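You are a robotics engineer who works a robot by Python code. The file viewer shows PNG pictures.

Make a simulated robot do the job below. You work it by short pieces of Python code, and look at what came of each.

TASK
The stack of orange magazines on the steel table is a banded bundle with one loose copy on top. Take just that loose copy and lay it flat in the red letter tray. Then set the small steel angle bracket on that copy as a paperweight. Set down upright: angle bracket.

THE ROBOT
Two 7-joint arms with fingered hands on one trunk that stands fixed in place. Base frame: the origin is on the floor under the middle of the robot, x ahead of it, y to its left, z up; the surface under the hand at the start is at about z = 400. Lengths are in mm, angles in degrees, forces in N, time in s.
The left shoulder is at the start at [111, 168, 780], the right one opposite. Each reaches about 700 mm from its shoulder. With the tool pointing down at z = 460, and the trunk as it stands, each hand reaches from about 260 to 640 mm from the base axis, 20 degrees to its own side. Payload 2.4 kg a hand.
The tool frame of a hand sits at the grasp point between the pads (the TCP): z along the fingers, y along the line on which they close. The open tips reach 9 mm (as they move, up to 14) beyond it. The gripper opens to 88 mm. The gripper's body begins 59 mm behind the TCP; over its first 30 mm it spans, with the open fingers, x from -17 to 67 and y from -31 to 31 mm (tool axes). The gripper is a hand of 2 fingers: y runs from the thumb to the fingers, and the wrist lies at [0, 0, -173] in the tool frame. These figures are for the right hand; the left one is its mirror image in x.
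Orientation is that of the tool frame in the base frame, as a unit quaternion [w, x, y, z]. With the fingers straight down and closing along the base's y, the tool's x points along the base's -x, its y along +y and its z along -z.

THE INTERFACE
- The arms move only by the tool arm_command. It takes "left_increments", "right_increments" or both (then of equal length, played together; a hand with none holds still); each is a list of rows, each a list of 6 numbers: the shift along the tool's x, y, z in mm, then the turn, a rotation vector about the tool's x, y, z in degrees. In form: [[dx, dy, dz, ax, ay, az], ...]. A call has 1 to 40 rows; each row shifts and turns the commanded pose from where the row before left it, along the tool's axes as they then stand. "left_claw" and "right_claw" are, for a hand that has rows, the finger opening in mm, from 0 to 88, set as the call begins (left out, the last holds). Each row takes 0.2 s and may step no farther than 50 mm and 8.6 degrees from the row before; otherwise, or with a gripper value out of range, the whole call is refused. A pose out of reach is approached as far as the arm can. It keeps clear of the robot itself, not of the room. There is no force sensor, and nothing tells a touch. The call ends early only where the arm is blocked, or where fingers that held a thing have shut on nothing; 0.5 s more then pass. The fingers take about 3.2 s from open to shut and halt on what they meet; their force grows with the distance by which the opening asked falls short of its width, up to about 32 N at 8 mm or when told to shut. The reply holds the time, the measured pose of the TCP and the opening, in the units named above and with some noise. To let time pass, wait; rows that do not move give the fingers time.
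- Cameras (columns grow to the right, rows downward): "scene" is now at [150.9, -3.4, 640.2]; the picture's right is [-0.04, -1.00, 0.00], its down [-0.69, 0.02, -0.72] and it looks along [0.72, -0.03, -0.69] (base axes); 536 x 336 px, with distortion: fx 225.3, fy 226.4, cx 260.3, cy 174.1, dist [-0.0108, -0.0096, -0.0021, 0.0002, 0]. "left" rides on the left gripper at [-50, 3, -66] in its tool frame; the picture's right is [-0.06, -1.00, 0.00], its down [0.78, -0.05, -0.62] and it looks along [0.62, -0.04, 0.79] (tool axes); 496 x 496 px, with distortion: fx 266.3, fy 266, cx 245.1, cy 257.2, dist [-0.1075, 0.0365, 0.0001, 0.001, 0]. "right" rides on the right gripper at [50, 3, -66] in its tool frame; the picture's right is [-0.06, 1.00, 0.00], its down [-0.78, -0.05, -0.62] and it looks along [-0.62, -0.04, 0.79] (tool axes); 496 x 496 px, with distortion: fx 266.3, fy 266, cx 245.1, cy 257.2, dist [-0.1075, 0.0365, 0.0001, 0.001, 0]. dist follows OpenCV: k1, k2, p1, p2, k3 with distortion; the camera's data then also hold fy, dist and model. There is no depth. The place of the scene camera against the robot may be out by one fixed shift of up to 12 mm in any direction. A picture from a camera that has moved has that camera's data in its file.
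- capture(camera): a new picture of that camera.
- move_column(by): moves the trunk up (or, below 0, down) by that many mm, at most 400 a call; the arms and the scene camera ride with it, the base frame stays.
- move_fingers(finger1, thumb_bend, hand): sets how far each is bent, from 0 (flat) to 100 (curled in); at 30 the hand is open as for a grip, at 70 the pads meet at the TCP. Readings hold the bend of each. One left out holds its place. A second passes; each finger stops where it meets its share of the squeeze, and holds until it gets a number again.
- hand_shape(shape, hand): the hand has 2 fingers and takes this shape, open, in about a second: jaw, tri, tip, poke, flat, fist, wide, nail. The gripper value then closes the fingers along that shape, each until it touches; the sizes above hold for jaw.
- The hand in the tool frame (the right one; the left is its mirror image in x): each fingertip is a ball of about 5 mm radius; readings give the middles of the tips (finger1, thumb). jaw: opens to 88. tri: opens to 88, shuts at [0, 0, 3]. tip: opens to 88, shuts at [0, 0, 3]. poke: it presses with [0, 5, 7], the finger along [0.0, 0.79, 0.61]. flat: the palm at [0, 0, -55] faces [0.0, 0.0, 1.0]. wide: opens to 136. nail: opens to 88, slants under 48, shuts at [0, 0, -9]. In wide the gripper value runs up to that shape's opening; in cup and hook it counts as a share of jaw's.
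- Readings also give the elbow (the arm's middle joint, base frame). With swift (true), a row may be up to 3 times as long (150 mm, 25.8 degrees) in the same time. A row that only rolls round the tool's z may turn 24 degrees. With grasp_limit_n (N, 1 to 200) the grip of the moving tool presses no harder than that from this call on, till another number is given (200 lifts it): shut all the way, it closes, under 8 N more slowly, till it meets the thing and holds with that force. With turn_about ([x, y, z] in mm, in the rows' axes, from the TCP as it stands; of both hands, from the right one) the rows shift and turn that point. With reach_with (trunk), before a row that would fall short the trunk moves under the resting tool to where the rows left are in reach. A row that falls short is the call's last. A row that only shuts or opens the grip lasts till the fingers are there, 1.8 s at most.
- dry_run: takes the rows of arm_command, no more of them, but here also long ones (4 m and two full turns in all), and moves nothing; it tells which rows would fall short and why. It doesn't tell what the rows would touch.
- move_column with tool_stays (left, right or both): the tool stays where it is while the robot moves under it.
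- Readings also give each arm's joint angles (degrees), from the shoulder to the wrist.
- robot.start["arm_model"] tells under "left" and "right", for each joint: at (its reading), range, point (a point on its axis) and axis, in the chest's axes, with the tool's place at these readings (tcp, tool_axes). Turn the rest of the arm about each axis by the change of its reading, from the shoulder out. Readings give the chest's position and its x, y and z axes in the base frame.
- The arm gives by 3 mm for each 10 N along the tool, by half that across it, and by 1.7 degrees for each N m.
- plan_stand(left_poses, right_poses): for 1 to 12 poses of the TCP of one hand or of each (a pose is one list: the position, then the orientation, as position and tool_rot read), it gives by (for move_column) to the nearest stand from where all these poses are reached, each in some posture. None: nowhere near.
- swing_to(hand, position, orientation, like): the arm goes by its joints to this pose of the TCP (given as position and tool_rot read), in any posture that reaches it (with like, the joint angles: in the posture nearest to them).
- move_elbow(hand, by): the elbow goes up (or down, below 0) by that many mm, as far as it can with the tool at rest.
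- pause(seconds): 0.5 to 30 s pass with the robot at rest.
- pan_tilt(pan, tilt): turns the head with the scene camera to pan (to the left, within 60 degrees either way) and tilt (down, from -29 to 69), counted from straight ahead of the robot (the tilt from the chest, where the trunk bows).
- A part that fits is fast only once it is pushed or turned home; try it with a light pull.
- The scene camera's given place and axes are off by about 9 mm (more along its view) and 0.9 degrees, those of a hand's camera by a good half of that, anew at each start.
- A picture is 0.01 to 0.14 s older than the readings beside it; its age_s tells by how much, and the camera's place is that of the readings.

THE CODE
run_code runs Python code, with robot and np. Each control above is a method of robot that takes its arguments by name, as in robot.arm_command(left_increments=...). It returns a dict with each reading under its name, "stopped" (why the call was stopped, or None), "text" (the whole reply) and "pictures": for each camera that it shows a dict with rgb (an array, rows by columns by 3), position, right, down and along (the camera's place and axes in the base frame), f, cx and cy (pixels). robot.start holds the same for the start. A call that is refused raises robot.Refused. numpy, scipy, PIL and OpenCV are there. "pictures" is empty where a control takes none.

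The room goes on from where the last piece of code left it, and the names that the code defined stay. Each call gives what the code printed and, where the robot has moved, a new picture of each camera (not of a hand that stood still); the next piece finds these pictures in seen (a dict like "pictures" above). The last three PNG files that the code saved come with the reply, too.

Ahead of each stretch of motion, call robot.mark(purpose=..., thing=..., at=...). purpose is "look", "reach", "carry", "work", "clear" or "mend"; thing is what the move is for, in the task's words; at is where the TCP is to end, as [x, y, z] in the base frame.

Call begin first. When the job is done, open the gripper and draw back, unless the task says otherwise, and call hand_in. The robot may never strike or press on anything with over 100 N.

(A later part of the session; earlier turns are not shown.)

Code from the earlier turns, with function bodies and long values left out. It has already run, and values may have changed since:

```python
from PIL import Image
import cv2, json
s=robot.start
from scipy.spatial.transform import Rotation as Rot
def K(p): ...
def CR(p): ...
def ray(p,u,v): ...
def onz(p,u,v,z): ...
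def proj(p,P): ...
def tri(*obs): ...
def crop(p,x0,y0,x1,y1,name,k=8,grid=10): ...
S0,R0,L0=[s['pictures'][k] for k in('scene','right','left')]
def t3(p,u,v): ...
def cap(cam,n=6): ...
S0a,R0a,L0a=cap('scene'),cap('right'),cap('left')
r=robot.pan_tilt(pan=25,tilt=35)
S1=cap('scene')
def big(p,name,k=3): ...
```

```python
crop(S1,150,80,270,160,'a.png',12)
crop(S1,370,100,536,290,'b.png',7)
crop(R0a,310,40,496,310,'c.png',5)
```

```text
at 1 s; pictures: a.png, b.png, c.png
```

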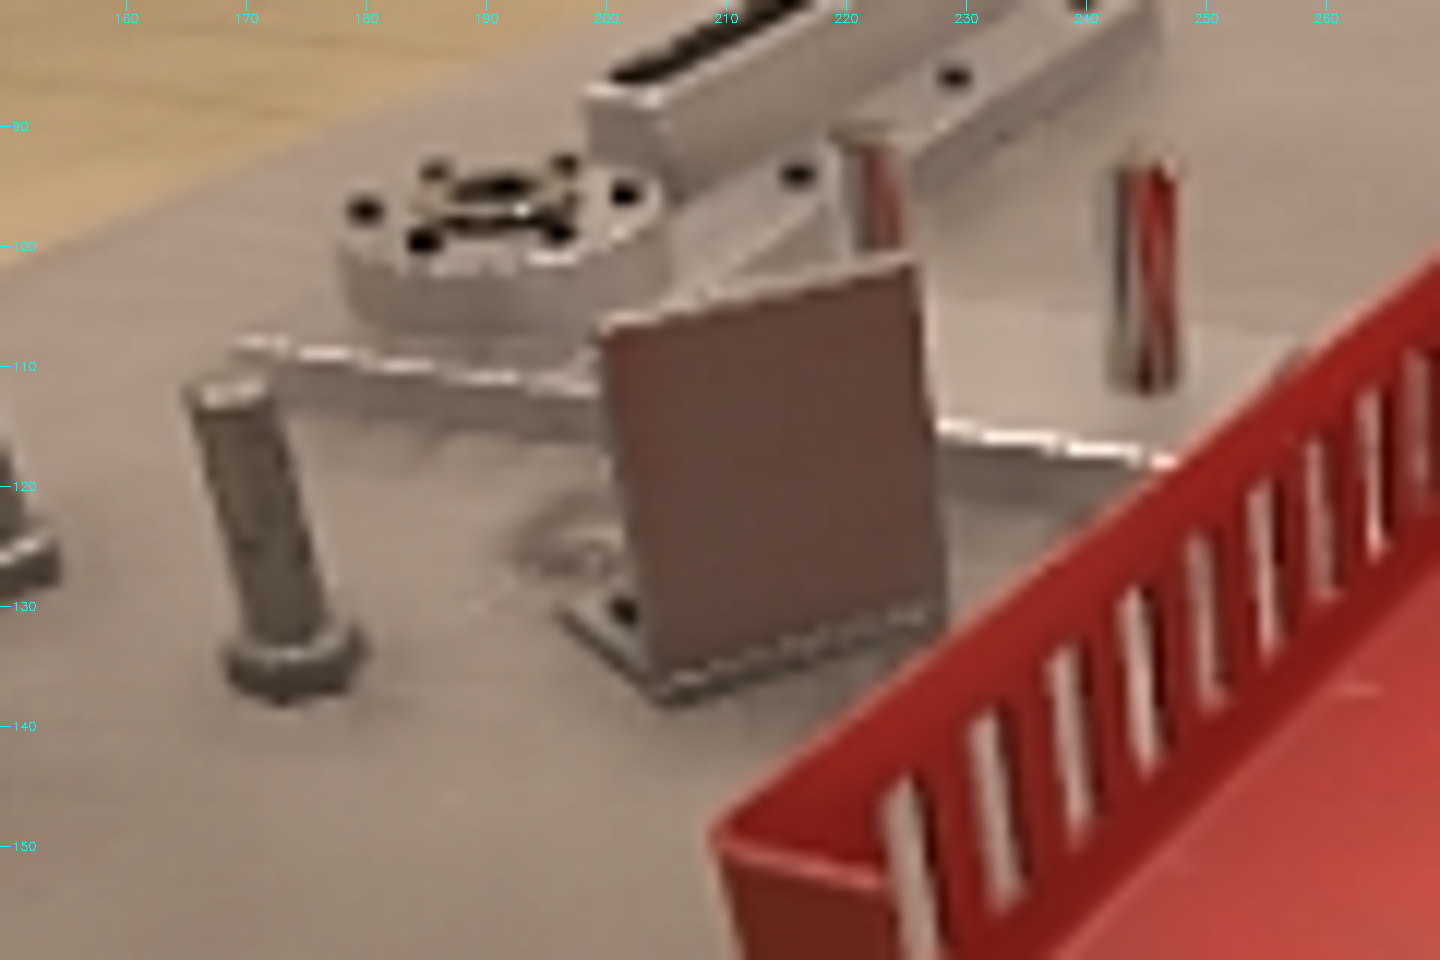

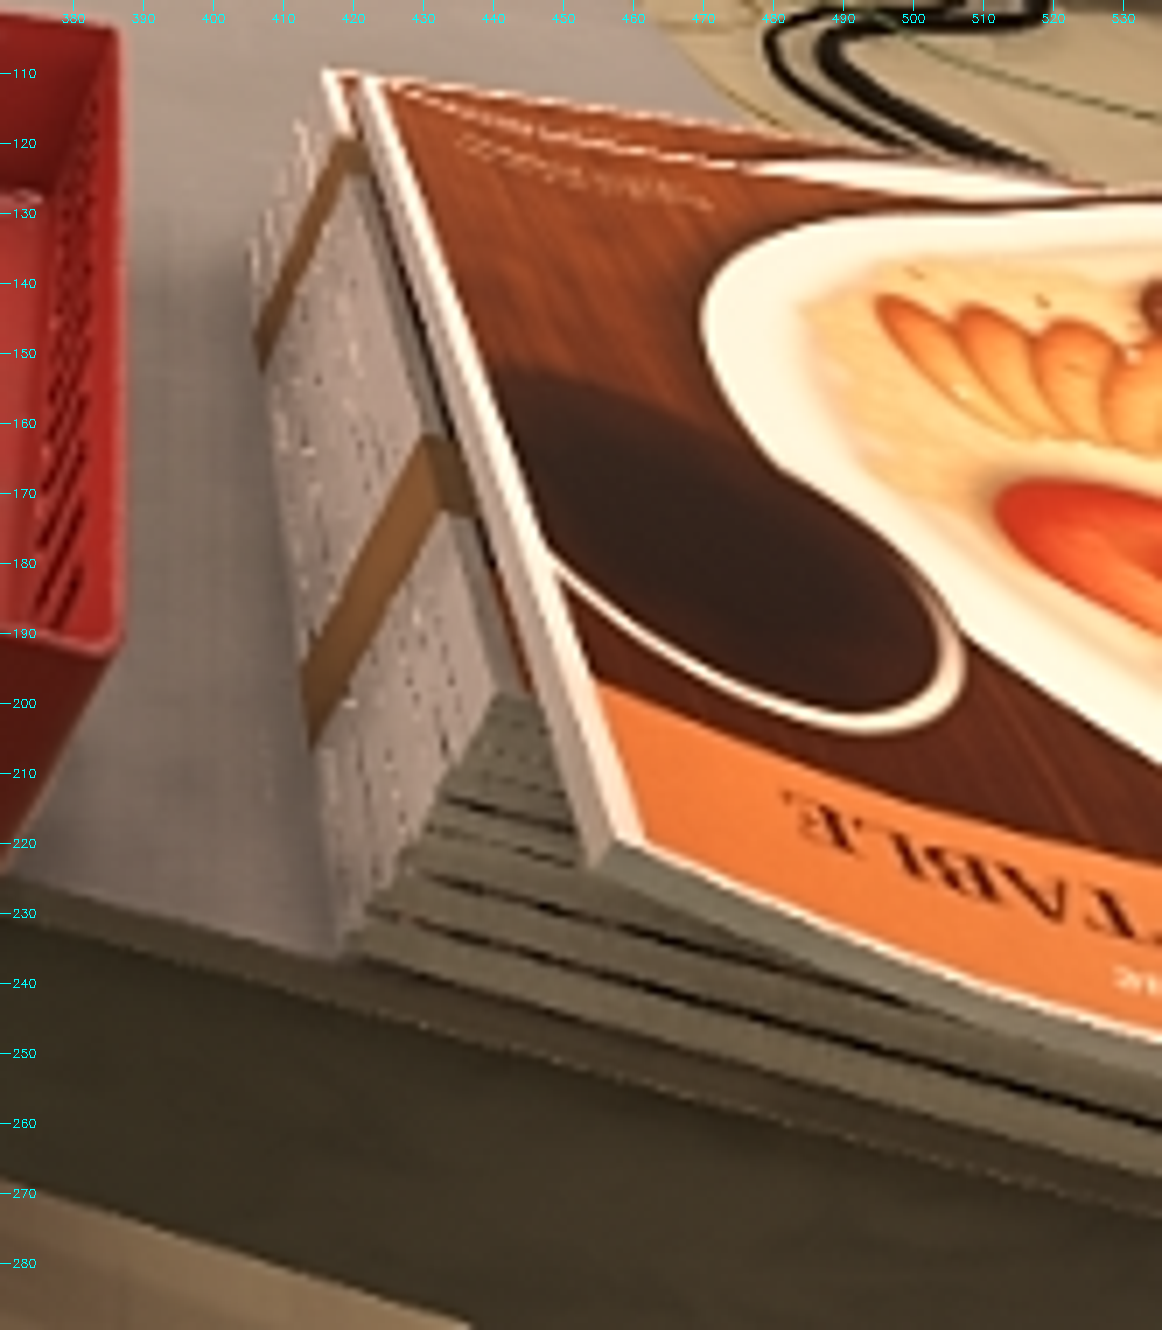

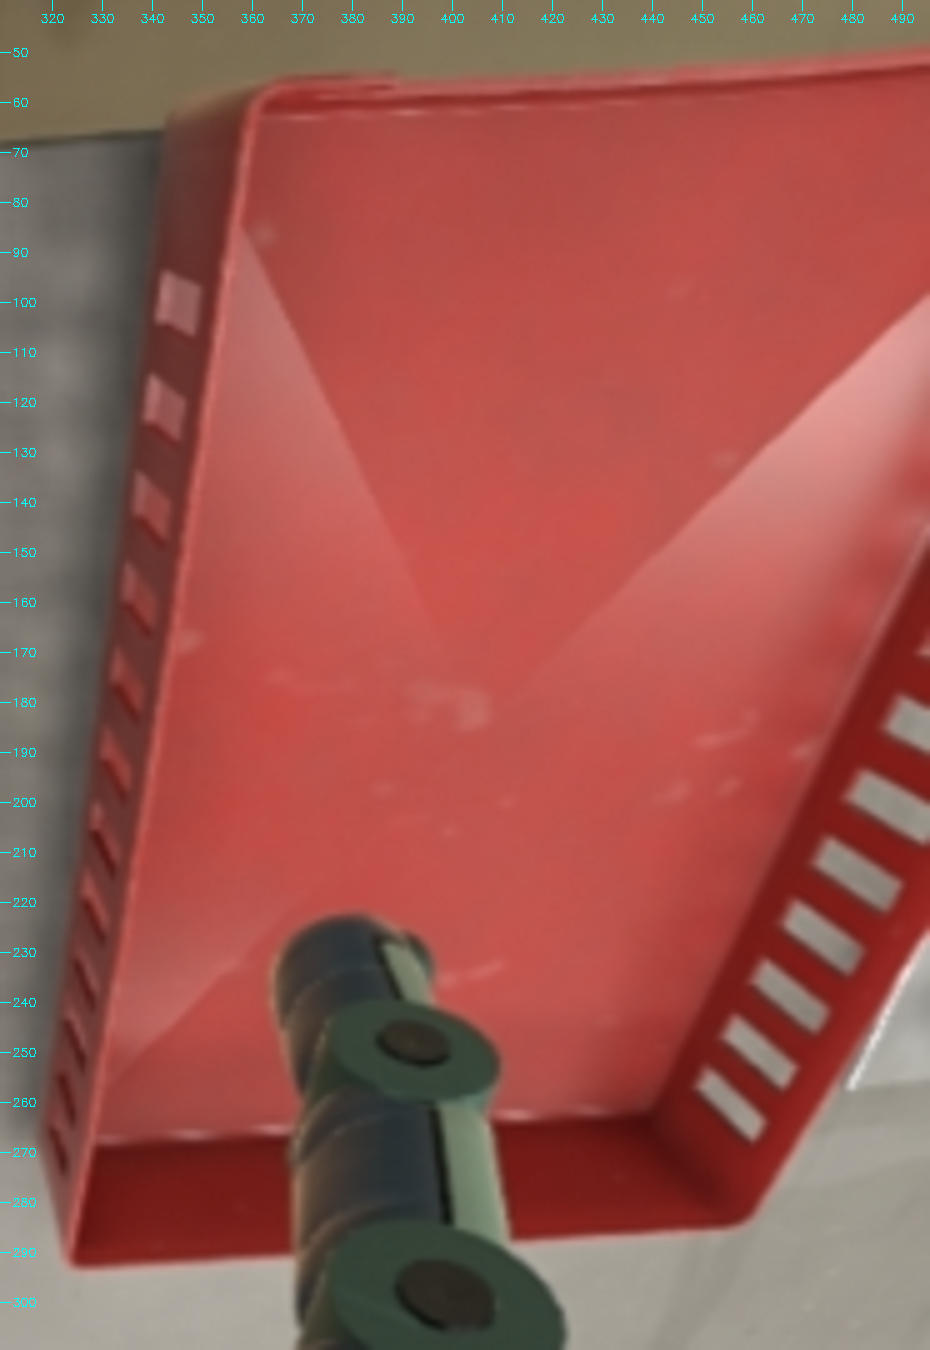

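```python
from scipy.optimize import least_squares
V={'S0':(S0a,'scene'),'S1':(S1,'scene'),'R0':(R0a,'right'),'L0':(L0a,'left')}
def q3(v,u,w): return (v,(u+.5)/3-.5,(w+.5)/3-.5)
def qc(v,u,w,x0,y0,k): return (v,x0+(u+.5)/k-.5,y0+(w+.5)/k-.5)
OB={
'mNL':[qc('S0',268,676,265,35,7),q3('R0',929,41),qc('S1',612,836,370,100,7)],
'mNR':[qc('S0',1424,630,265,35,7),q3('R0',292,97)],
'mFL':[qc('S0',84,93,265,35,7),q3('R0',882,822),qc('S1',362,78,370,100,7)],
'mFR':[qc('S0',712,73,265,35,7),q3('R0',513,842)],
'donut':[qc('S0',685,377,265,35,7),q3('R0',597,480)],
'O':[q3('S0',1243,371),q3('R0',468,177)],
'bandL':[qc('S0',254,560,265,35,7),q3('R0',905,192),qc('S1',593,678,370,100,7)],
'bandR':[qc('S0',1277,518,265,35,7),q3('R0',336,240)],
'pep':[qc('S0',741,498,265,35,7),q3('R0',602,320)],
'bFL':[qc('S0',66,98,265,35,7),q3('R0',874,869),qc('S1',322,70,370,100,7)],
'tFR':[q3('S0',747,143),q3('R0',973,880),q3('S1',1160,311)],
'tFL':[q3('S0',424,151),q3('R0',1378,853),q3('S1',848,274)],
'tNR':[q3('S0',755,383),q3('R0',1085,172),q3('L0',1392,486),q3('S1',1158,577)],
'tNL':[q3('S0',163,399),q3('L0',728,428),q3('S1',630,450)],
'tNLi':[q3('S0',222,398),q3('L0',806,433),q3('S1',670,459)],
'tNRi':[q3('S0',690,387),q3('L0',1325,482),q3('R0',1168,164),q3('S1',1082,566)],
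'lipL':[q3('S0',288,489),q3('L0',800,392),q3('S1',685,544)],
'lipR':[q3('S0',698,479),q3('L0',1255,432),q3('S1',1055,651)],
'flFL':[q3('S0',453,228),q3('R0',1322,790),q3('S1',850,340)],
'tabFR':[q3('S0',893,55),q3('R0',693,1241),q3('S1',1314,230)],
'wrench':[q3('S0',310,81),q3('R0',1434,1150),q3('S1',756,198)],
'brTL':[qc('S0',312,660,0,20,10),qc('S1',603,328,150,80,12)],
'brTR':[qc('S0',667,525,0,20,10),qc('S1',914,260,150,80,12)],
'brBL':[qc('S0',560,1045,0,20,10),qc('S1',665,707,150,80,12)],
'brFL':[qc('S0',428,985,0,20,10),qc('S1',560,622,150,80,12)],
'footR':[q3('S0',882,668),q3('S1',1143,898)],
'footL1':[q3('S0',246,712),q3('S1',548,684)],
'footL2':[q3('S0',175,855),q3('S1',462,783)],
'footL3':[q3('S0',19,858),q3('S1',362,740)],
'scuff':[q3('S0',720,343),q3('S1',1090,508),qc('R0',185,640,310,40,5)],
}
def corr(p,cam,x):
    i={'scene':0,'right':6,'left':12}[cam]
    Rc=CR(p); U,_,Vt=np.linalg.svd(Rc); Rc=U@Vt
    q=dict(p); q['position']=np.array(p['position'])+Rc@x[i:i+3]+(x[18:21] if cam=='scene' else 0)
    Rn=Rc@Rot.from_rotvec(np.radians(x[i+3:i+6])).as_matrix()
    q['right'],q['down'],q['along']=Rn.T
    return q
sig=np.array([5,5,8,.6,.6,.6]+[3,3,4,.35,.35,.35]*2+[6,6,6])
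def BA(OB,extra=None,verbose=True):
    names=list(OB)
    X0=[tri(*[(V[v][0],u,w) for v,u,w in OB[n]])[0] for n in names]
    def res(z):
        x=z[:21];P=dict(zip(names,z[21:].reshape(-1,3)))
        C={v:corr(p,c,x) for v,(p,c) in V.items()}
        r=[x/sig]
        for n in names:
            for v,u,w in OB[n]: r.append((proj(C[v],P[n])[0]-[u,w])/.7)
        if extra: r.append(np.array(extra(P,C)))
        return np.concatenate(r)
    o=least_squares(res,np.r_[np.zeros(21),np.ravel(X0)],loss='soft_l1',f_scale=2,x_scale='jac',max_nfev=40)
    x=o.x[:21];P=dict(zip(names,o.x[21:].reshape(-1,3)));C={v:corr(p,c,x) for v,(p,c) in V.items()}
    if verbose:
        print(x.round(2),o.cost)
        for n in names: print(n,P[n].round(1),[(v,float(np.linalg.norm(proj(C[v],P[n])[0]-[u,w]).round(1))) for v,u,w in OB[n]])
    return x,P,C
def ex(P,C):
    zt=[P[k][2] for k in('tFR','tFL','tNR','tNL','tNLi','tNRi')]
    r=list((np.array(zt)-np.mean(zt))/.7)
    r+=[(P['lipL'][2]-P['lipR'][2])/.7,(P['mNL'][2]-P['mFL'][2])/1,(P['mNR'][2]-P['mFR'][2])/1,(P['brTL'][2]-P['brTR'][2])/.7,(P['brBL'][2]-P['tabFR'][2])/1,(P['brFL'][2]-P['tabFR'][2])/1,(P['wrench'][2]-3-P['tabFR'][2])/2,(P['flFL'][2]-3-P['tabFR'][2])/2,(P['scuff'][2]-3-P['tabFR'][2])/2]
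    r+=[(P[k][2]-8)/5 for k in('footR','footL1','footL2','footL3')]
    return r
np.set_printoptions(suppress=True,linewidth=160)
cx,P,C=BA(OB,ex)
```

```text
[ 7.07  6.81  7.55 -0.67  0.12  0.31  1.67  4.76 -4.64 -0.51  0.62  0.07  1.28 -0.16  5.79 -0.14 -0.13  0.14 -0.81 -0.71 -7.48] 24.381152891487773
mNL [362.2 -67.9 479.8] [('S0', 0.4), ('R0', 0.3), ('S1', 0.1)]
mNR [ 362.9 -259.4  483.4] [('S0', 0.5), ('R0', 0.4)]
mFL [672.  -67.  479.8] [('S0', 0.1), ('R0', 0.2), ('S1', 0.3)]
mFR [ 671.3 -259.   483.5] [('S0', 0.4), ('R0', 0.3)]
donut [ 491.2 -187.   469.9] [('S0', 0.2), ('R0', 0.2)]
O [ 387.  -214.1  470.8] [('S0', 0.2), ('R0', 0.2)]
bandL [400.  -72.6 479. ] [('S0', 0.6), ('R0', 0.2), ('S1', 0.2)]
bandR [ 400.2 -258.7  483.2] [('S0', 0.2), ('R0', 0.1)]
pep [ 433.4 -176.4  471. ] [('S0', 0.2), ('R0', 0.1)]
bFL [721.9 -66.3 465. ] [('S0', 0.1), ('R0', 0.1), ('S1', 0.1)]
tFR [736.3  -7.7 464.5] [('S0', 0.1), ('R0', 0.3), ('S1', 0.7)]
tFL [733.8 242.3 464.1] [('S0', 0.1), ('R0', 0.5), ('S1', 0.6)]
tNR [396.7  -9.5 464.5] [('S0', 0.2), ('R0', 0.4), ('L0', 0.3), ('S1', 1.0)]
tNL [397.3 240.7 464. ] [('S0', 0.6), ('L0', 0.9), ('S1', 0.4)]
tNLi [396.8 214.4 464.3] [('S0', 0.3), ('L0', 0.2), ('S1', 0.6)]
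tNRi [395.3  18.  464.1] [('S0', 0.3), ('L0', 0.4), ('R0', 0.2), ('S1', 0.7)]
lipL [398.8 213.4 411. ] [('S0', 0.6), ('L0', 0.3), ('S1', 0.5)]
lipR [399.   18.2 410.9] [('S0', 0.7), ('L0', 0.2), ('S1', 0.4)]
flFL [731.8 238.7 406.3] [('S0', 0.2), ('R0', 0.2), ('S1', 0.3)]
tabFR [1433.5 -237.8  403.3] [('S0', 1.1), ('R0', 0.2), ('S1', 1.0)]
wrench [1288.6  611.9  406.3] [('S0', 0.6), ('R0', 0.5), ('S1', 0.2)]
brTL [526.6 353.9 473. ] [('S0', 0.1), ('S1', 0.2)]
brTR [580.6 324.  473.1] [('S0', 0.1), ('S1', 0.2)]
brBL [520.  349.8 403.3] [('S0', 0.3), ('S1', 0.4)]
brFL [543.  390.6 403.2] [('S0', 0.2), ('S1', 0.3)]
footR [ 553.  -133.1    7.7] [('S0', 0.3), ('S1', 0.2)]
footL1 [526.3 524.7   7.8] [('S0', 0.3), ('S1', 0.3)]
footL2 [383.5 517.5   7.6] [('S0', 0.3), ('S1', 0.3)]
footL3 [378.2 661.4   8. ] [('S0', 0.6), ('S1', 0.7)]
scuff [533.5  13.1 406.8] [('S0', 0.6), ('S1', 0.6), ('R0', 1.3)]
at 1 s; pictures: none, as the robot has not moved
```

```python
from scipy.spatial.transform import Slerp
last=r
def q2R(q): return Rot.from_quat([q[1],q[2],q[3],q[0]])
def R2q(R):
    q=R.as_quat(); return [float(q[3]),float(q[0]),float(q[1]),float(q[2])]
def pose(h,rr=None):
    rr=rr or last; return np.array(rr[h+'_position'],float),q2R(rr[h+'_tool_rot'])
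def axes(z,y):
    z=np.array(z,float);z/=np.linalg.norm(z);y=np.array(y,float);y-=z*(y@z);y/=np.linalg.norm(y)
    return Rot.from_matrix(np.array([np.cross(y,z),y,z]).T)
def rows_of(ps):
    out=[]
    for (p0,R0_),(p1,R1_) in zip(ps[:-1],ps[1:]):
        out.append([float(v) for v in np.r_[R0_.inv().apply(np.array(p1,float)-p0),np.degrees((R0_.inv()*R1_).as_rotvec())]])
    return out
def line(a,b,step=40,ang=8,n=None):
    n=n or int(max(1,np.ceil(np.linalg.norm(np.array(b[0],float)-a[0])/step),np.ceil(np.degrees((a[1].inv()*b[1]).magnitude())/ang)))
    sl=Slerp([0,1],Rot.concatenate([a[1],b[1]]))
    return [(np.array(a[0],float)+(np.array(b[0],float)-a[0])*t,sl(t)) for t in np.arange(1,n+1)/n]
def bez(pts,t):
    pts=[np.array(p,float) for p in pts]
    while len(pts)>1: pts=[a+(b-a)*t for a,b in zip(pts[:-1],pts[1:])]
    return pts[0]
def lev(pitch,up=1,yaw=0):
    a=np.radians(pitch);b=np.radians(yaw)
    return axes([np.cos(a)*np.cos(b),np.cos(a)*np.sin(b),-np.sin(a)],[0,0,up])
# finger joints in tool frame
pr,Rr=pose('right',s)
for nm,u,w in[('f dist',1178,745),('f mid',1197,900),('t dist',302,790),('t mid',296,932)]:
  for cam in (R0,C['R0']):
    o,d=ray(cam,u/3,w/3);o=Rr.inv().apply(o-pr);d=Rr.inv().apply(d)
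    print(nm,(o+d*(7-o[0])/d[0]).round(1))
for up in(1,-1):
    a=pose('right')
    ps=[a,([330,-163,467],lev(0,up)),([395,-163,467],lev(0,up)),([395,-163,530],lev(0,up)),([420,116,530],lev(0,up)),([445,116,435],lev(5,up)),([380,116,435],lev(10,up))]
    d=robot.dry_run(right_increments=rows_of(ps));print(up,d['text'])
```

```text
f dist [ 7.  40.5 -9.6]
f dist [  7.   41.7 -18.6]
f mid [  7.   33.8 -28.2]
f mid [  7.   35.1 -36.5]
t dist [  7.  -41.   -9.9]
t dist [  7.  -37.  -18.8]
t mid [  7.  -33.6 -27.7]
t mid [  7.  -30.2 -35.7]
1 right hand would fall short: row 1, 2, 3, 4, 5, 6 (row 1: joint 4 at its end (1 is at the shoulder); short by 178.0 mm and 79.0 degrees; no clear posture reaches the last pose from here; it does with the tool turned by [0.0, 30.0, 0.0] degrees about the base axes; with reach_with the robot looks for a place from which the rows are in reach)
right fingertips at the last pose, as now bent (base frame): [[391.0, 115.0, 483.0], [373.0, 115.0, 387.0]]
-1 right hand would fall short: row 1, 2, 3, 4 (row 1: joint 4 at its end (1 is at the shoulder); short by 167.0 mm and 74.0 degrees; another posture of the arm reaches the last pose; with reach_with the robot looks for a place from which the rows are in reach)
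right fingertips at the last pose, as now bent (base frame): [[374.0, 115.0, 387.0], [390.0, 115.0, 483.0]]
at 1 s; pictures: scene
```

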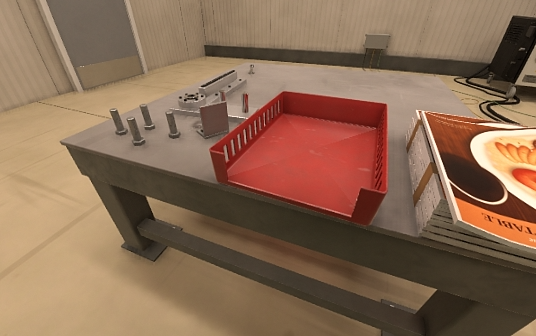

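```python
AM=s['arm_model']
def fk(h,q,rr=None,full=False):
    rr=rr or last; m=AM[h]; Rc=np.array(rr['chest axes']).T; pc=np.array(rr['chest position'])
    R=np.eye(3);t=np.zeros(3);pts=[]
    for i in range(7):
        a=np.array(m['axis'][i]);a=a/np.linalg.norm(a);p=np.array(m['point'][i])
        pts.append(pc+Rc@(R@p+t))
        Ri=Rot.from_rotvec(a*np.radians(q[i]-m['at'][i])).as_matrix()
        t=R@(p-Ri@p)+t;R=R@Ri
    P_=pc+Rc@(R@np.array(m['tcp'])+t);Rt=Rot.from_matrix(Rc@R@np.array(m['tool_axes']).T)
    return (P_,Rt,np.array(pts)) if full else (P_,Rt)
def ik(h,p,R,q0,rr=None,w=.02):
    lo,hi=np.array(AM[h]['range']).T; q0=np.clip(q0,lo+.01,hi-.01)
    def f(q):
        P_,Rt=fk(h,q,rr); return np.r_[P_-p,np.degrees((R.inv()*Rt).as_rotvec())*3,w*(q-q0)]
    o=least_squares(f,q0,bounds=(lo,hi),max_nfev=60); return o.x,np.linalg.norm(o.fun[:6])
for h in('right','left'):
    a=fk(h,last[h+'_joint angles'],full=True);print(a[0],R2q(a[1]));print(a[2].round())
def PL(p,R): return [float(v) for v in p]+R2q(R)
for h in('right','left'):
  for up in(1,-1):
    ps=[([345,-163,467],lev(0,up)),([395,-163,467],lev(0,up)),([395,-163,520],lev(0,up)),([430,116,520],lev(0,up)),([440,116,435],lev(5,up)),([385,116,435],lev(10,up))]
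    print(h,up,robot.plan_stand(**{h+'_poses':[PL(*p) for p in ps]})['text'])
    for p in ps: print('   ',p[0],robot.plan_stand(**{h+'_poses':[PL(*p)]})['text'])
```

```text
[ 436.18253621 -133.20352839  714.66579874] [0.0020304671878006476, -0.000515642648240491, 0.9999977019436389, -0.00045543726185088624]
[[ 111. -104.  780.]
 [ 110. -168.  780.]
 [ 171. -222.  776.]
 [ 327. -331.  778.]
 [ 379. -276.  815.]
 [ 436. -133.  888.]
 [ 436. -133.  833.]]
[420.98238647 241.41951484 693.46717582] [0.001374714052210873, 0.0006482369495074534, 0.9999988215522798, -0.00021643517164426915]
[[111. 104. 780.]
 [111. 168. 780.]
 [147. 240. 770.]
 [256. 397. 758.]
 [322. 359. 794.]
 [421. 241. 867.]
 [421. 242. 812.]]
right 1 by: None
    [345, -163, 467] by: 0.0
    [395, -163, 467] by: 0.0
    [395, -163, 520] by: 0.0
    [430, 116, 520] by: 0.0
    [440, 116, 435] by: None
    [385, 116, 435] by: None
right -1 by: 0.0
    [345, -163, 467] by: 0.0
    [395, -163, 467] by: 0.0
    [395, -163, 520] by: 0.0
    [430, 116, 520] by: 0.0
    [440, 116, 435] by: 0.0
    [385, 116, 435] by: 0.0
left 1 by: None
    [345, -163, 467] by: None
    [395, -163, 467] by: None
    [395, -163, 520] by: None
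    [430, 116, 520] by: 0.0
    [440, 116, 435] by: 0.0
    [385, 116, 435] by: 0.0
left -1 by: None
    [345, -163, 467] by: None
    [395, -163, 467] by: 0.0
    [395, -163, 520] by: 0.0
    [430, 116, 520] by: 0.0
    [440, 116, 435] by: 0.0
    [385, 116, 435] by: 0.0
at 1 s; pictures: scene
```

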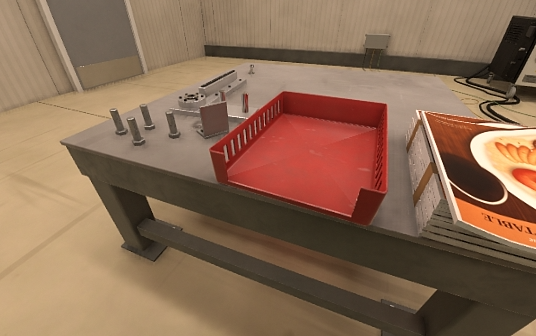

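```python
rng=np.random.default_rng(0)
def sols(h,p,R,n=30):
    lo,hi=np.array(AM[h]['range']).T; out=[]
    for _ in range(n):
        q,e=ik(h,np.array(p,float),R,rng.uniform(lo,hi),w=.005)
        if e<1: out.append(q)
    out.sort(key=lambda q:(q[5]>0,q[2])); return out
for p,R in[([345,-163,467],lev(0,-1)),([440,116,435],lev(5,-1)),([385,116,435],lev(10,-1))]:
    print(p)
    for q in sols('right',p,R): print('  ',q.round(),fk('right',q,full=True)[2][3].round())
```

```text
[345, -163, 467]
   [ 21.  54. -75. 117. -84. -77. -64.] [ 114. -369.  598.]
   [ -4.  43. -43. 117. -95. -57. -64.] [  37. -340.  583.]
   [ -23.    3.   -3.  117. -164.  -18.  -15.] [ -58. -182.  567.]
   [ -23.    3.   -3.  117. -164.  -18.  -15.] [ -58. -182.  567.]
   [ -23.    3.   -3.  117. -164.  -18.  -15.] [ -58. -182.  567.]
   [-23.  -5.   2. 117. 164. -18.  13.] [ -58. -147.  568.]
   [-23.  -5.   2. 117. 164. -18.  13.] [ -58. -147.  568.]
   [-20. -23.  16. 117. 118. -31.  51.] [-35. -69. 573.]
   [  53.   52. -115.  117.  107.   98.  120.] [ 198. -365.  614.]
   [  43.   54. -103.  117.  103.   91.  118.] [ 171. -370.  609.]
   [ -3.  44. -44. 117.  85.  58. 116.] [  41. -342.  584.]
   [-22.   7.  -6. 117.  30.  20. 153.] [ -55. -199.  567.]
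   [-23.   1.  -2. 117.   8.  17. 172.] [ -58. -173.  567.]
   [ -23.   -6.    3.  117.  -21.   18. -163.] [ -57. -141.  568.]
   [ -22.  -11.    7.  117.  -37.   21. -149.] [ -54. -120.  569.]
   [ -20.  -23.   16.  117.  -62.   31. -129.] [-35. -69. 573.]
   [ -20.  -23.   16.  117.  -62.   31. -129.] [-35. -69. 573.]
   [ -20.  -23.   16.  117.  -62.   31. -129.] [-35. -69. 573.]
   [170. 142. 145. 117.  80.  50. 117.] [  14. -323.  579.]
   [170. 142. 145. 117.  80.  50. 117.] [  14. -323.  579.]
[440, 116, 435]
   [ 52.  -6. -97.  68. -54. -86. -73.] [ 241. -114.  548.]
   [ 41.  -6. -81.  68. -69. -76. -78.] [ 203. -113.  531.]
   [ 40.  -6. -79.  68. -71. -74. -79.] [ 198. -112.  529.]
   [  13.  -23.  -35.   68. -123.  -42.  -74.] [ 98. -48. 537.]
   [  13.  -23.  -35.   68. -123.  -42.  -74.] [ 98. -48. 537.]
   [ 53.  -6. -99.  68. 129.  87. 108.] [ 247. -113.  551.]
   [ 42.  -6. -83.  68. 113.  77. 102.] [ 208. -114.  532.]
   [ 42.  -6. -83.  68. 112.  77. 102.] [ 207. -114.  532.]
   [ 42.  -6. -82.  68. 112.  76. 102.] [ 206. -113.  531.]
   [ 40.  -6. -79.  68. 109.  74. 101.] [ 198. -112.  529.]
   [ 38.  -6. -77.  68. 106.  73. 101.] [ 192. -111.  527.]
   [ 36.  -7. -74.  68. 103.  70. 100.] [ 184. -109.  525.]
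   [ 19. -17. -46.  68.  72.  49. 101.] [117. -70. 527.]
   [ 13. -23. -35.  68.  57.  42. 106.] [ 98. -48. 537.]
   [ 13. -23. -35.  68.  57.  42. 106.] [ 98. -48. 537.]
   [ 13. -23. -35.  68.  57.  42. 106.] [ 98. -48. 537.]
   [ 13. -23. -35.  68.  57.  42. 106.] [ 98. -48. 537.]
[385, 116, 435]
   [  67.  -11. -125.   79.  -23. -107.  -60.] [286. -92. 587.]
   [  52.   -4. -105.   79.  -46.  -97.  -75.] [ 240. -120.  546.]
   [  51.   -4. -104.   79.  -47.  -96.  -75.] [ 238. -121.  545.]
   [ 45.  -3. -96.  79. -56. -91. -80.] [ 214. -126.  533.]
   [ 39.  -3. -89.  79. -63. -85. -83.] [ 192. -127.  524.]
   [ 38.  -3. -88.  79. -64. -84. -84.] [ 187. -127.  523.]
   [ 36.  -3. -85.  79. -67. -82. -85.] [ 179. -126.  520.]
   [ 32.  -3. -81.  79. -71. -79. -86.] [ 165. -125.  517.]
   [ 27.  -4. -75.  79. -77. -73. -87.] [ 145. -120.  515.]
   [   7.  -15.  -48.   79. -105.  -49.  -87.] [ 65. -76. 528.]
   [   7.  -16.  -48.   79. -106.  -49.  -87.] [ 65. -75. 529.]
   [   7.  -16.  -47.   79. -106.  -48.  -87.] [ 64. -74. 529.]
   [   3.  -20.  -42.   79. -115.  -43.  -84.] [ 50. -59. 538.]
   [   2.  -20.  -41.   79. -117.  -42.  -83.] [ 48. -57. 540.]
   [   2.  -21.  -40.   79. -118.  -42.  -83.] [ 47. -55. 541.]
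   [  -0.  -23.  -37.   79. -123.  -39.  -81.] [ 42. -47. 547.]
   [  -0.  -23.  -37.   79. -123.  -39.  -81.] [ 42. -47. 547.]
   [ 27.  -5. -74.  79. 103.  73.  92.] [ 142. -119.  515.]
   [ 12. -11. -55.  79.  84.  56.  91.] [ 85. -92. 520.]
   [  9. -14. -50.  79.  77.  51.  92.] [ 71. -81. 526.]
   [  8. -15. -49.  79.  76.  50.  93.] [ 68. -79. 527.]
   [  3. -20. -42.  79.  65.  43.  96.] [ 51. -60. 538.]
   [ -0. -23. -37.  79.  57.  39.  99.] [ 42. -47. 547.]
   [ -0. -23. -37.  79.  57.  39.  99.] [ 42. -47. 547.]
at 1 s; pictures: none, as the robot has not moved
```

```python
q0=np.array(last['right_joint angles'])
pg=(np.array([335,-163,470.]),lev(0,-1))
paths={}
for nm,qs in(('neg',[15,54,-70,117,-86,-72,-64]),('pos',[10,50,-60,117,90,68,116])):
    q1,e=ik('right',pg[0],pg[1],np.array(qs,float))
    a=pose('right');off=a[0]-fk('right',q0)[0]
    ps=[a]
    N=24
    for t in np.arange(1,N+1)/N:
        p,R=fk('right',q0+(q1-q0)*t);ps.append((p+off*(1-t),R))
    paths[nm]=ps
    print(nm,q1.round())
    for p,R in ps[::2]: print(p.round(),R.as_matrix()[:,2].round(2),R.as_matrix()[:,1].round(2))
    rw=np.array(rows_of(ps));print(np.linalg.norm(rw[:,:3],axis=1).sum(),np.linalg.norm(rw[:,3:],axis=1).sum())
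    print(robot.dry_run(right_increments=rows_of(ps))['text'])
```

```text
neg [ 14.  53. -70. 118. -87. -75. -65.]
[ 441. -133.  712.] [ 0. -0. -1.] [ 0.  1. -0.]
[ 469. -146.  666.] [ 0.11 -0.06 -0.99] [ 0.05  1.   -0.06]
[ 489. -163.  622.] [ 0.21 -0.15 -0.97] [ 0.07  0.99 -0.14]
[ 502. -183.  582.] [ 0.31 -0.25 -0.92] [ 0.08  0.97 -0.23]
[ 508. -202.  548.] [ 0.41 -0.34 -0.84] [ 0.08  0.94 -0.34]
[ 506. -218.  520.] [ 0.51 -0.42 -0.75] [ 0.06  0.89 -0.46]
[ 499. -231.  499.] [ 0.6  -0.48 -0.64] [ 0.03  0.81 -0.58]
[ 486. -236.  483.] [ 0.7  -0.5  -0.52] [-0.01  0.71 -0.7 ]
[ 467. -235.  473.] [ 0.79 -0.48 -0.39] [-0.04  0.59 -0.8 ]
[ 443. -227.  466.] [ 0.87 -0.41 -0.27] [-0.06  0.45 -0.89]
[ 413. -211.  464.] [ 0.94 -0.31 -0.16] [-0.07  0.3  -0.95]
[ 377. -189.  465.] [ 0.98 -0.17 -0.07] [-0.05  0.14 -0.99]
[ 335. -163.  470.] [ 1.  0. -0.] [-0.  0. -1.]
445.99585619093 129.59833177149804
every row is in reach
right fingertips at the last pose, as now bent (base frame): [[337.0, -164.0, 421.0], [336.0, -164.0, 519.0]]
pos [  7.  51. -61. 118.  90.  70. 115.]
[ 441. -133.  712.] [ 0. -0. -1.] [ 0.  1. -0.]
[445. -94. 669.] [-0.03  0.24 -0.97] [0.22 0.95 0.23]
[446. -58. 635.] [-0.04  0.46 -0.89] [0.46 0.79 0.4 ]
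[445. -28. 610.] [-0.02  0.65 -0.76] [0.69 0.55 0.46]
[444.  -5. 590.] [ 0.05  0.8  -0.6 ] [0.87 0.26 0.41]
[444.   8. 574.] [ 0.15  0.89 -0.44] [ 0.97 -0.04  0.25]
[444.  10. 560.] [ 0.29  0.92 -0.28] [ 0.96 -0.29  0.01]
[442.   2. 546.] [ 0.45  0.88 -0.15] [ 0.84 -0.47 -0.26]
[436. -17. 530.] [ 0.61  0.79 -0.06] [ 0.65 -0.54 -0.53]
[425. -45. 513.] [0.77 0.64 0.  ] [ 0.43 -0.51 -0.75]
[405. -80. 496.] [0.89 0.45 0.02] [ 0.22 -0.38 -0.9 ]
[ 375. -120.  481.] [0.97 0.23 0.02] [ 0.07 -0.2  -0.98]
[ 335. -163.  470.] [1. 0. 0.] [ 0.  0. -1.]
444.47237193794905 246.18719452207287
every row is in reach
right fingertips at the last pose, as now bent (base frame): [[337.0, -164.0, 421.0], [336.0, -164.0, 519.0]]
at 1 s; pictures: scene
```

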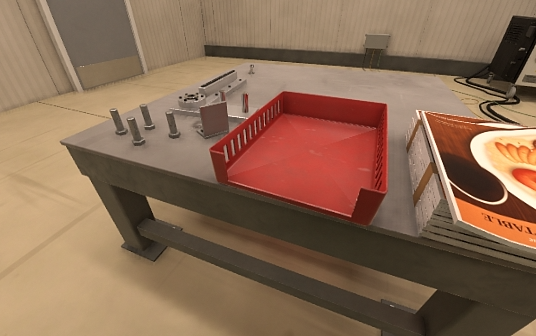

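```python
def handpts(op=88,h='right'):
    m=1 if h=='right' else -1
    pts=[[x,sg*(op/2+11),12] for x in(-10,10) for sg in(1,-1)]+[[x,sg*max(36,op/2+5),-30] for x in(-15,15) for sg in(1,-1)]
    pts+=[[m*x,y,z] for x in(-17,67) for y in(-31,31) for z in(-59,-91)]+[[x,y,z] for x in(-40,40) for y in(-40,40) for z in(-120,-173,-210)]
    return np.array(pts,float)
def boxd(P_,lo,hi): return np.linalg.norm(np.maximum(0,np.maximum(np.array(lo)-P_,P_-np.array(hi))),axis=1).min()
a=pose('right');N=20
pg=(np.array([332,-163,468.]),lev(0,-1))
sl=Slerp(np.linspace(0,1,25),Rot.concatenate([R for p,R in paths['neg']]))
sl2=Slerp([0,1],Rot.concatenate([a[1],pg[1]]))
for nm,S_ in(('neg',sl),('slerp',sl2)):
    ps=[a]+[(bez([a[0],[435,-175,590],[322,-190,570],pg[0]],t),S_(t)) for t in np.arange(1,N+1)/N]
    ps[-1]=pg
    print([round(boxd(p+R.apply(handpts(88 if i<10 else 45)),[362,-262,400],[725,-62,485])) for i,(p,R) in enumerate(ps)])
    q=q0
    for p,R in ps[2::2]:
        q,e=ik('right',p,R,q);print(q.round(),round(e,1))
    more=[([395,-163,467],lev(0,-1)),([395,-163,520],lev(0,-1)),([410,-20,530],lev(0,-1)),([430,116,520],lev(0,-1)),([440,116,435],lev(5,-1)),([385,116,435],lev(10,-1))]
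    print(robot.dry_run(right_increments=rows_of(ps+more))['text'])
    paths[nm+'2']=ps
```

```text
[215, 195, 176, 158, 141, 125, 109, 94, 80, 66, 65, 54, 43, 32, 23, 18, 12, 15, 18, 19, 18]
[ 104.   46.  -65.  119.   85. -111.  -18.] 0.0
[ 101.   49.  -70.  128.   74. -111.  -14.] 0.0
[  98.   49.  -77.  136.   61. -114.  -10.] 0.0
[ 104.   48.  -95.  143.   49. -115.   -4.] 0.0
[ 116.   36. -122.  144.   44. -115.   10.] 8.9
[ 121.   15. -145.  144.   43. -115.   29.] 9.9
[ 120.   10. -147.  144.   45. -115.   25.] 34.7
[  50.   50. -102.  137.  -55. -115.  -60.] 0.1
[  50.   52. -110.  129.  -66. -107.  -61.] 0.0
[  52.   52. -116.  118.  -75. -100.  -60.] 0.0
right hand would fall short: row 9, 10, 11, 12, 13, 14, 15, 16, 17, 18, 19, 20, 21, 22, 23, 24, 25 (row 9: joint 4 at its end (1 is at the shoulder); short by 11.0 mm and 5.0 degrees; another posture of the arm reaches the last pose; with reach_with the robot looks for a place from which the rows are in reach)
right fingertips at the last pose, as now bent (base frame): [[379.0, 115.0, 386.0], [395.0, 115.0, 483.0]]
[215, 193, 173, 154, 137, 120, 104, 90, 76, 62, 64, 53, 42, 33, 26, 19, 16, 19, 20, 20, 18]
[ 104.   45.  -66.  118.   85. -113.  -27.] 0.0
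[ 102.   48.  -71.  128.   73. -111.  -30.] 0.0
[  99.   51.  -78.  138.   60. -111.  -32.] 0.0
[  92.   51.  -82.  144.   43. -115.  -36.] 6.9
[ 101.   46. -107.  144.   31. -115.  -29.] 25.7
[ 117.   22. -146.  144.   26. -115.    1.] 30.0
[  65.   52. -109.  144.  -36. -115.  -57.] 16.0
[  64.   55. -118.  141.  -50. -110.  -59.] 0.0
[  62.   52. -124.  131.  -62. -108.  -59.] 0.0
[  61.   48. -128.  118.  -70. -107.  -58.] 0.0
right hand would fall short: row 8, 9, 10, 11, 12, 13, 14, 15, 16, 17, 18, 19, 20, 21, 22, 23, 24 (row 8: joint 4 at its end (1 is at the shoulder); short by 10.0 mm and 4.0 degrees; another posture of the arm reaches the last pose; with reach_with the robot looks for a place from which the rows are in reach)
right fingertips at the last pose, as now bent (base frame): [[379.0, 115.0, 386.0], [395.0, 115.0, 483.0]]
at 1 s; pictures: scene
```

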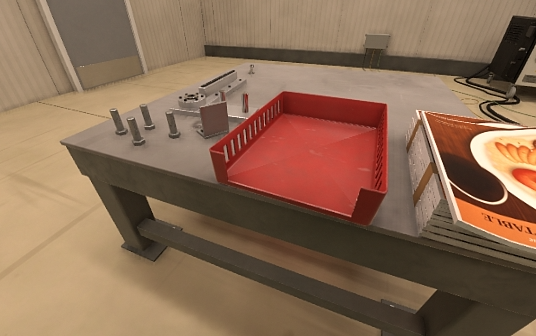

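```python
def rod(a,th):
    Kx=np.array([[0,-a[2],a[1]],[a[2],0,-a[0]],[-a[1],a[0],0]]);return np.eye(3)+np.sin(th)[:,None,None]*Kx+(1-np.cos(th))[:,None,None]*(Kx@Kx)
def fkv(h,Q):
    m=AM[h]; Rc=np.array(last['chest axes']).T; pc=np.array(last['chest position'])
    R=np.tile(np.eye(3),(len(Q),1,1));t=np.zeros((len(Q),3))
    for i in range(7):
        a=np.array(m['axis'][i]);a=a/np.linalg.norm(a);p=np.array(m['point'][i])
        Ri=rod(a,np.radians(Q[:,i]-m['at'][i]));t=np.einsum('nij,nj->ni',R,p-Ri@p)+t;R=R@Ri
    return pc+(R@np.array(m['tcp'])+t)@Rc.T,Rc@R@np.array(m['tool_axes']).T
def sdbox(P_,lo,hi):
    d=np.maximum(np.array(lo)-P_,P_-np.array(hi));return np.linalg.norm(np.maximum(d,0),axis=-1)+np.minimum(d.max(-1),0)
off=pose('right')[0]-fk('right',q0)[0]
pg=(np.array([328,-163,468.]),lev(0,-1))
q1,_=ik('right',pg[0]-off,pg[1],np.array([25,54,-80,117,-84,-80,-64.]))
T=np.linspace(0,1,23)[:,None]
def QQ(z): return (1-T)**3*q0+3*T*(1-T)**2*z[:7]+3*T*T*(1-T)*z[7:]+T**3*q1
hp=handpts(50)
def f(z):
    Q=QQ(z);p,R=fkv('right',Q);p=p+off
    H=p[:,None]+np.einsum('nij,kj->nki',R,hp)
    cl=sdbox(H,[362,-262,300],[725,245,485]).min(1)
    dR=Rot.from_matrix(np.einsum('nji,njk->nik',R[:-1],R[1:])).as_rotvec()
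    need=np.minimum(35,22+60*(1-T[:,0]))
    return np.r_[np.diff(p,axis=0).ravel(),2.5*np.degrees(dR).ravel(),.7*np.diff(Q,axis=0).ravel(),5*np.maximum(0,need-cl),5*np.maximum(0,Q[:,3]-134),3*np.maximum(0,-Q[:,5]-(115.3-30*np.minimum(T[:,0],.5)))]
o=least_squares(f,np.r_[q0+(q1-q0)/3+[0,0,0,20,0,0,0],q0+(q1-q0)*2/3+[0,0,0,25,0,30,0]],max_nfev=200)
Q=QQ(o.x);p,R=fkv('right',Q);p=p+off
ps=[(p[i],Rot.from_matrix(R[i])) for i in range(len(p))];ps[0]=pose('right');ps[-1]=pg
for i in range(0,23,2): print(Q[i].round(),p[i].round(),R[i][:,2].round(2),round(sdbox(p[i]+hp@R[i].T,[362,-262,300],[725,245,485]).min()))
rw=np.array(rows_of(ps));print(np.linalg.norm(rw[:,:3],axis=1).round(),np.linalg.norm(rw[:,3:],axis=1).round(1))
print(robot.dry_run(right_increments=rows_of(ps+more))['text'])
```

```text
[ 108.   42.  -61.  110.   96. -115.  -22.] [ 441. -133.  712.] [ 0. -0. -1.] 215
[ 106.   43.  -66.  117.   83. -112.  -28.] [ 452. -133.  686.] [ 0.19 -0.1  -0.98] 184
[ 101.   44.  -70.  123.   64. -109.  -35.] [ 469. -136.  652.] [ 0.39 -0.18 -0.9 ] 143
[  91.   44.  -73.  128.   40. -106.  -42.] [ 483. -139.  618.] [ 0.59 -0.24 -0.78] 103
[  79.   45.  -76.  132.   14. -105.  -50.] [ 483. -140.  591.] [ 0.75 -0.26 -0.61] 72
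[  66.   45.  -77.  135.  -13. -103.  -57.] [ 467. -142.  574.] [ 0.87 -0.28 -0.41] 52
[  53.   45.  -78.  136.  -39. -101.  -63.] [ 437. -145.  566.] [ 0.93 -0.29 -0.21] 35
[ 40.  46. -79. 135. -62. -99. -68.] [ 397. -148.  563.] [ 0.96 -0.29 -0.03] 40
[ 30.  48. -79. 133. -80. -97. -71.] [ 358. -148.  559.] [ 0.96 -0.25  0.11] 39
[ 22.  49. -80. 130. -91. -93. -71.] [ 329. -144.  547.] [ 0.97 -0.17  0.18] 32
[ 19.  52. -81. 125. -94. -88. -69.] [ 316. -144.  518.] [ 0.99 -0.06  0.15] 28
[ 22.  55. -82. 119. -86. -83. -64.] [ 328. -163.  468.] [ 1. -0.  0.] 22
[12. 16. 19. 20. 19. 17. 15. 12. 12. 13. 15. 17. 19. 20. 20. 19. 17. 15. 15. 18. 23. 32.] [7.1 7.2 7.5 7.8 7.9 7.9 7.8 7.5 7.3 7.  6.7 6.4 6.1 5.8 5.4 5.  4.7 4.4 4.3 4.3 4.6 5.3]
right hand would fall short: row 18, 19, 20, 21, 22, 23 (row 18: the arm would meet the robot's body; short by 9.0 mm and 3.0 degrees; another posture of the arm reaches the last pose; with reach_with the robot looks for a place from which the rows are in reach)
right fingertips at the last pose, as now bent (base frame): [[379.0, 115.0, 387.0], [395.0, 115.0, 483.0]]
at 1 s; pictures: scene
```

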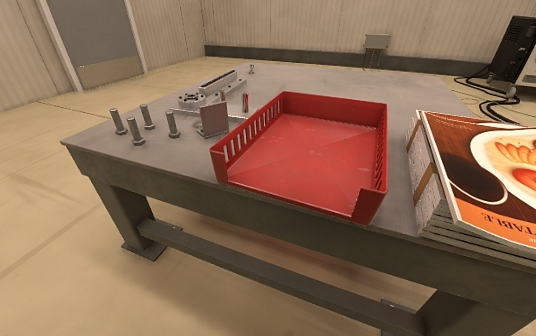

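```python
pg=(np.array([332,-165,470.]),lev(0,-1,5))
q1,_=ik('right',pg[0]-off,pg[1],np.array([25,54,-80,117,-84,-80,-64.]))
def f2(z):
    Q=QQ(z);p,R=fkv('right',Q);w=p-173*R[:,:,2]
    return np.r_[f(z),1.5*np.maximum(0,w[:,1]+np.interp(T[:,0],[0,.4,.8,1],[130,190,205,178]))]
o=least_squares(f2,o.x,max_nfev=200)
Q=QQ(o.x);p,R=fkv('right',Q);p=p+off
ps=[(p[i],Rot.from_matrix(R[i])) for i in range(len(p))];ps[0]=pose('right');ps[-1]=pg
for i in range(0,23,2): print(Q[i].round(),p[i].round(),R[i][:,2].round(2),round(sdbox(p[i]+hp@R[i].T,[362,-262,300],[725,245,485]).min()))
rw=np.array(rows_of(ps));print(np.linalg.norm(rw[:,:3],axis=1).round(),np.linalg.norm(rw[:,3:],axis=1).round(1))
print(robot.dry_run(right_increments=rows_of(ps+more))['text'])
```

```text
[ 108.   42.  -61.  110.   96. -115.  -22.] [ 441. -133.  712.] [ 0. -0. -1.] 215
[ 113.   50.  -74.  119.   85. -103.  -31.] [ 456. -154.  686.] [ 0.22 -0.07 -0.97] 184
[110.  57. -82. 125.  67. -95. -38.] [ 474. -184.  648.] [ 0.41 -0.16 -0.9 ] 139
[100.  62. -85. 130.  43. -90. -43.] [ 485. -213.  611.] [ 0.59 -0.24 -0.77] 97
[ 86.  66. -85. 134.  15. -87. -47.] [ 484. -235.  585.] [ 0.75 -0.3  -0.58] 65
[ 69.  69. -83. 135. -13. -85. -48.] [ 468. -246.  570.] [ 0.88 -0.32 -0.36] 48
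[ 52.  70. -79. 136. -41. -85. -50.] [ 438. -245.  566.] [ 0.95 -0.28 -0.14] 35
[ 36.  70. -76. 135. -65. -85. -51.] [ 398. -233.  565.] [ 0.98 -0.19  0.05] 39
[ 23.  69. -73. 133. -84. -85. -52.] [ 357. -216.  560.] [ 0.98 -0.08  0.17] 40
[ 15.  67. -73. 129. -96. -85. -53.] [ 326. -198.  545.] [0.98 0.01 0.21] 31
[ 15.  63. -76. 125. -97. -82. -56.] [ 314. -182.  516.] [0.99 0.06 0.16] 30
[ 23.  58. -83. 119. -87. -78. -61.] [ 332. -165.  470.] [1.   0.09 0.  ] 17
[15. 22. 25. 26. 25. 23. 19. 16. 13. 12. 14. 17. 20. 22. 22. 22. 20. 18. 17. 19. 23. 30.] [8.  7.3 7.2 7.4 7.7 7.9 8.2 8.3 8.4 8.3 8.1 7.7 7.2 6.5 5.7 4.8 3.9 3.1 2.7 3.1 4.1 5.5]
every row is in reach
right fingertips at the last pose, as now bent (base frame): [[379.0, 116.0, 387.0], [395.0, 115.0, 483.0]]
at 1 s; pictures: scene
```

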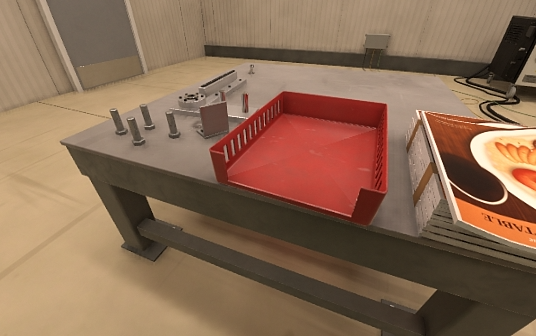

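```python
app=ps
robot.mark(purpose='reach',thing='loose magazine copy',at=[395,-163,467])
robot.pan_tilt(pan=-20,tilt=42)
def brief(r,h='right'):
    p,R=pose(h,r);M=R.as_matrix()
    print(r['stopped'],p,'z',M[:,2].round(3),'y',M[:,1].round(3),'w',r[h+'_gripper_width'],r[h+'_bend'],r[h+'_fingertips'],r[h+'_joint angles'],r[h+'_elbow'],r['chest position'])
last=robot.arm_command(right_increments=rows_of(app[:17]),right_claw=44)
brief(last)
R1=cap('right',3);S2=cap('scene',3);r1=last
big(R1,'a.png');big(S2,'b.png')
```

```text
None [ 354.7 -217.1  560.9] z [ 0.981 -0.076  0.177] y [ 0.189  0.209 -0.959] w 44.3 [50.0, 49.0] [[-0.1, 26.5, 3.6], [-0.2, -28.2, 1.8]] [61.8, 67.5, -117.3, 132.1, -79.2, -100.6, -49.0] [180.4, -406.4, 676.8] [96.3, 0.0, 787.3]
at 6 s; pictures: scene, right, a.png, b.png
```

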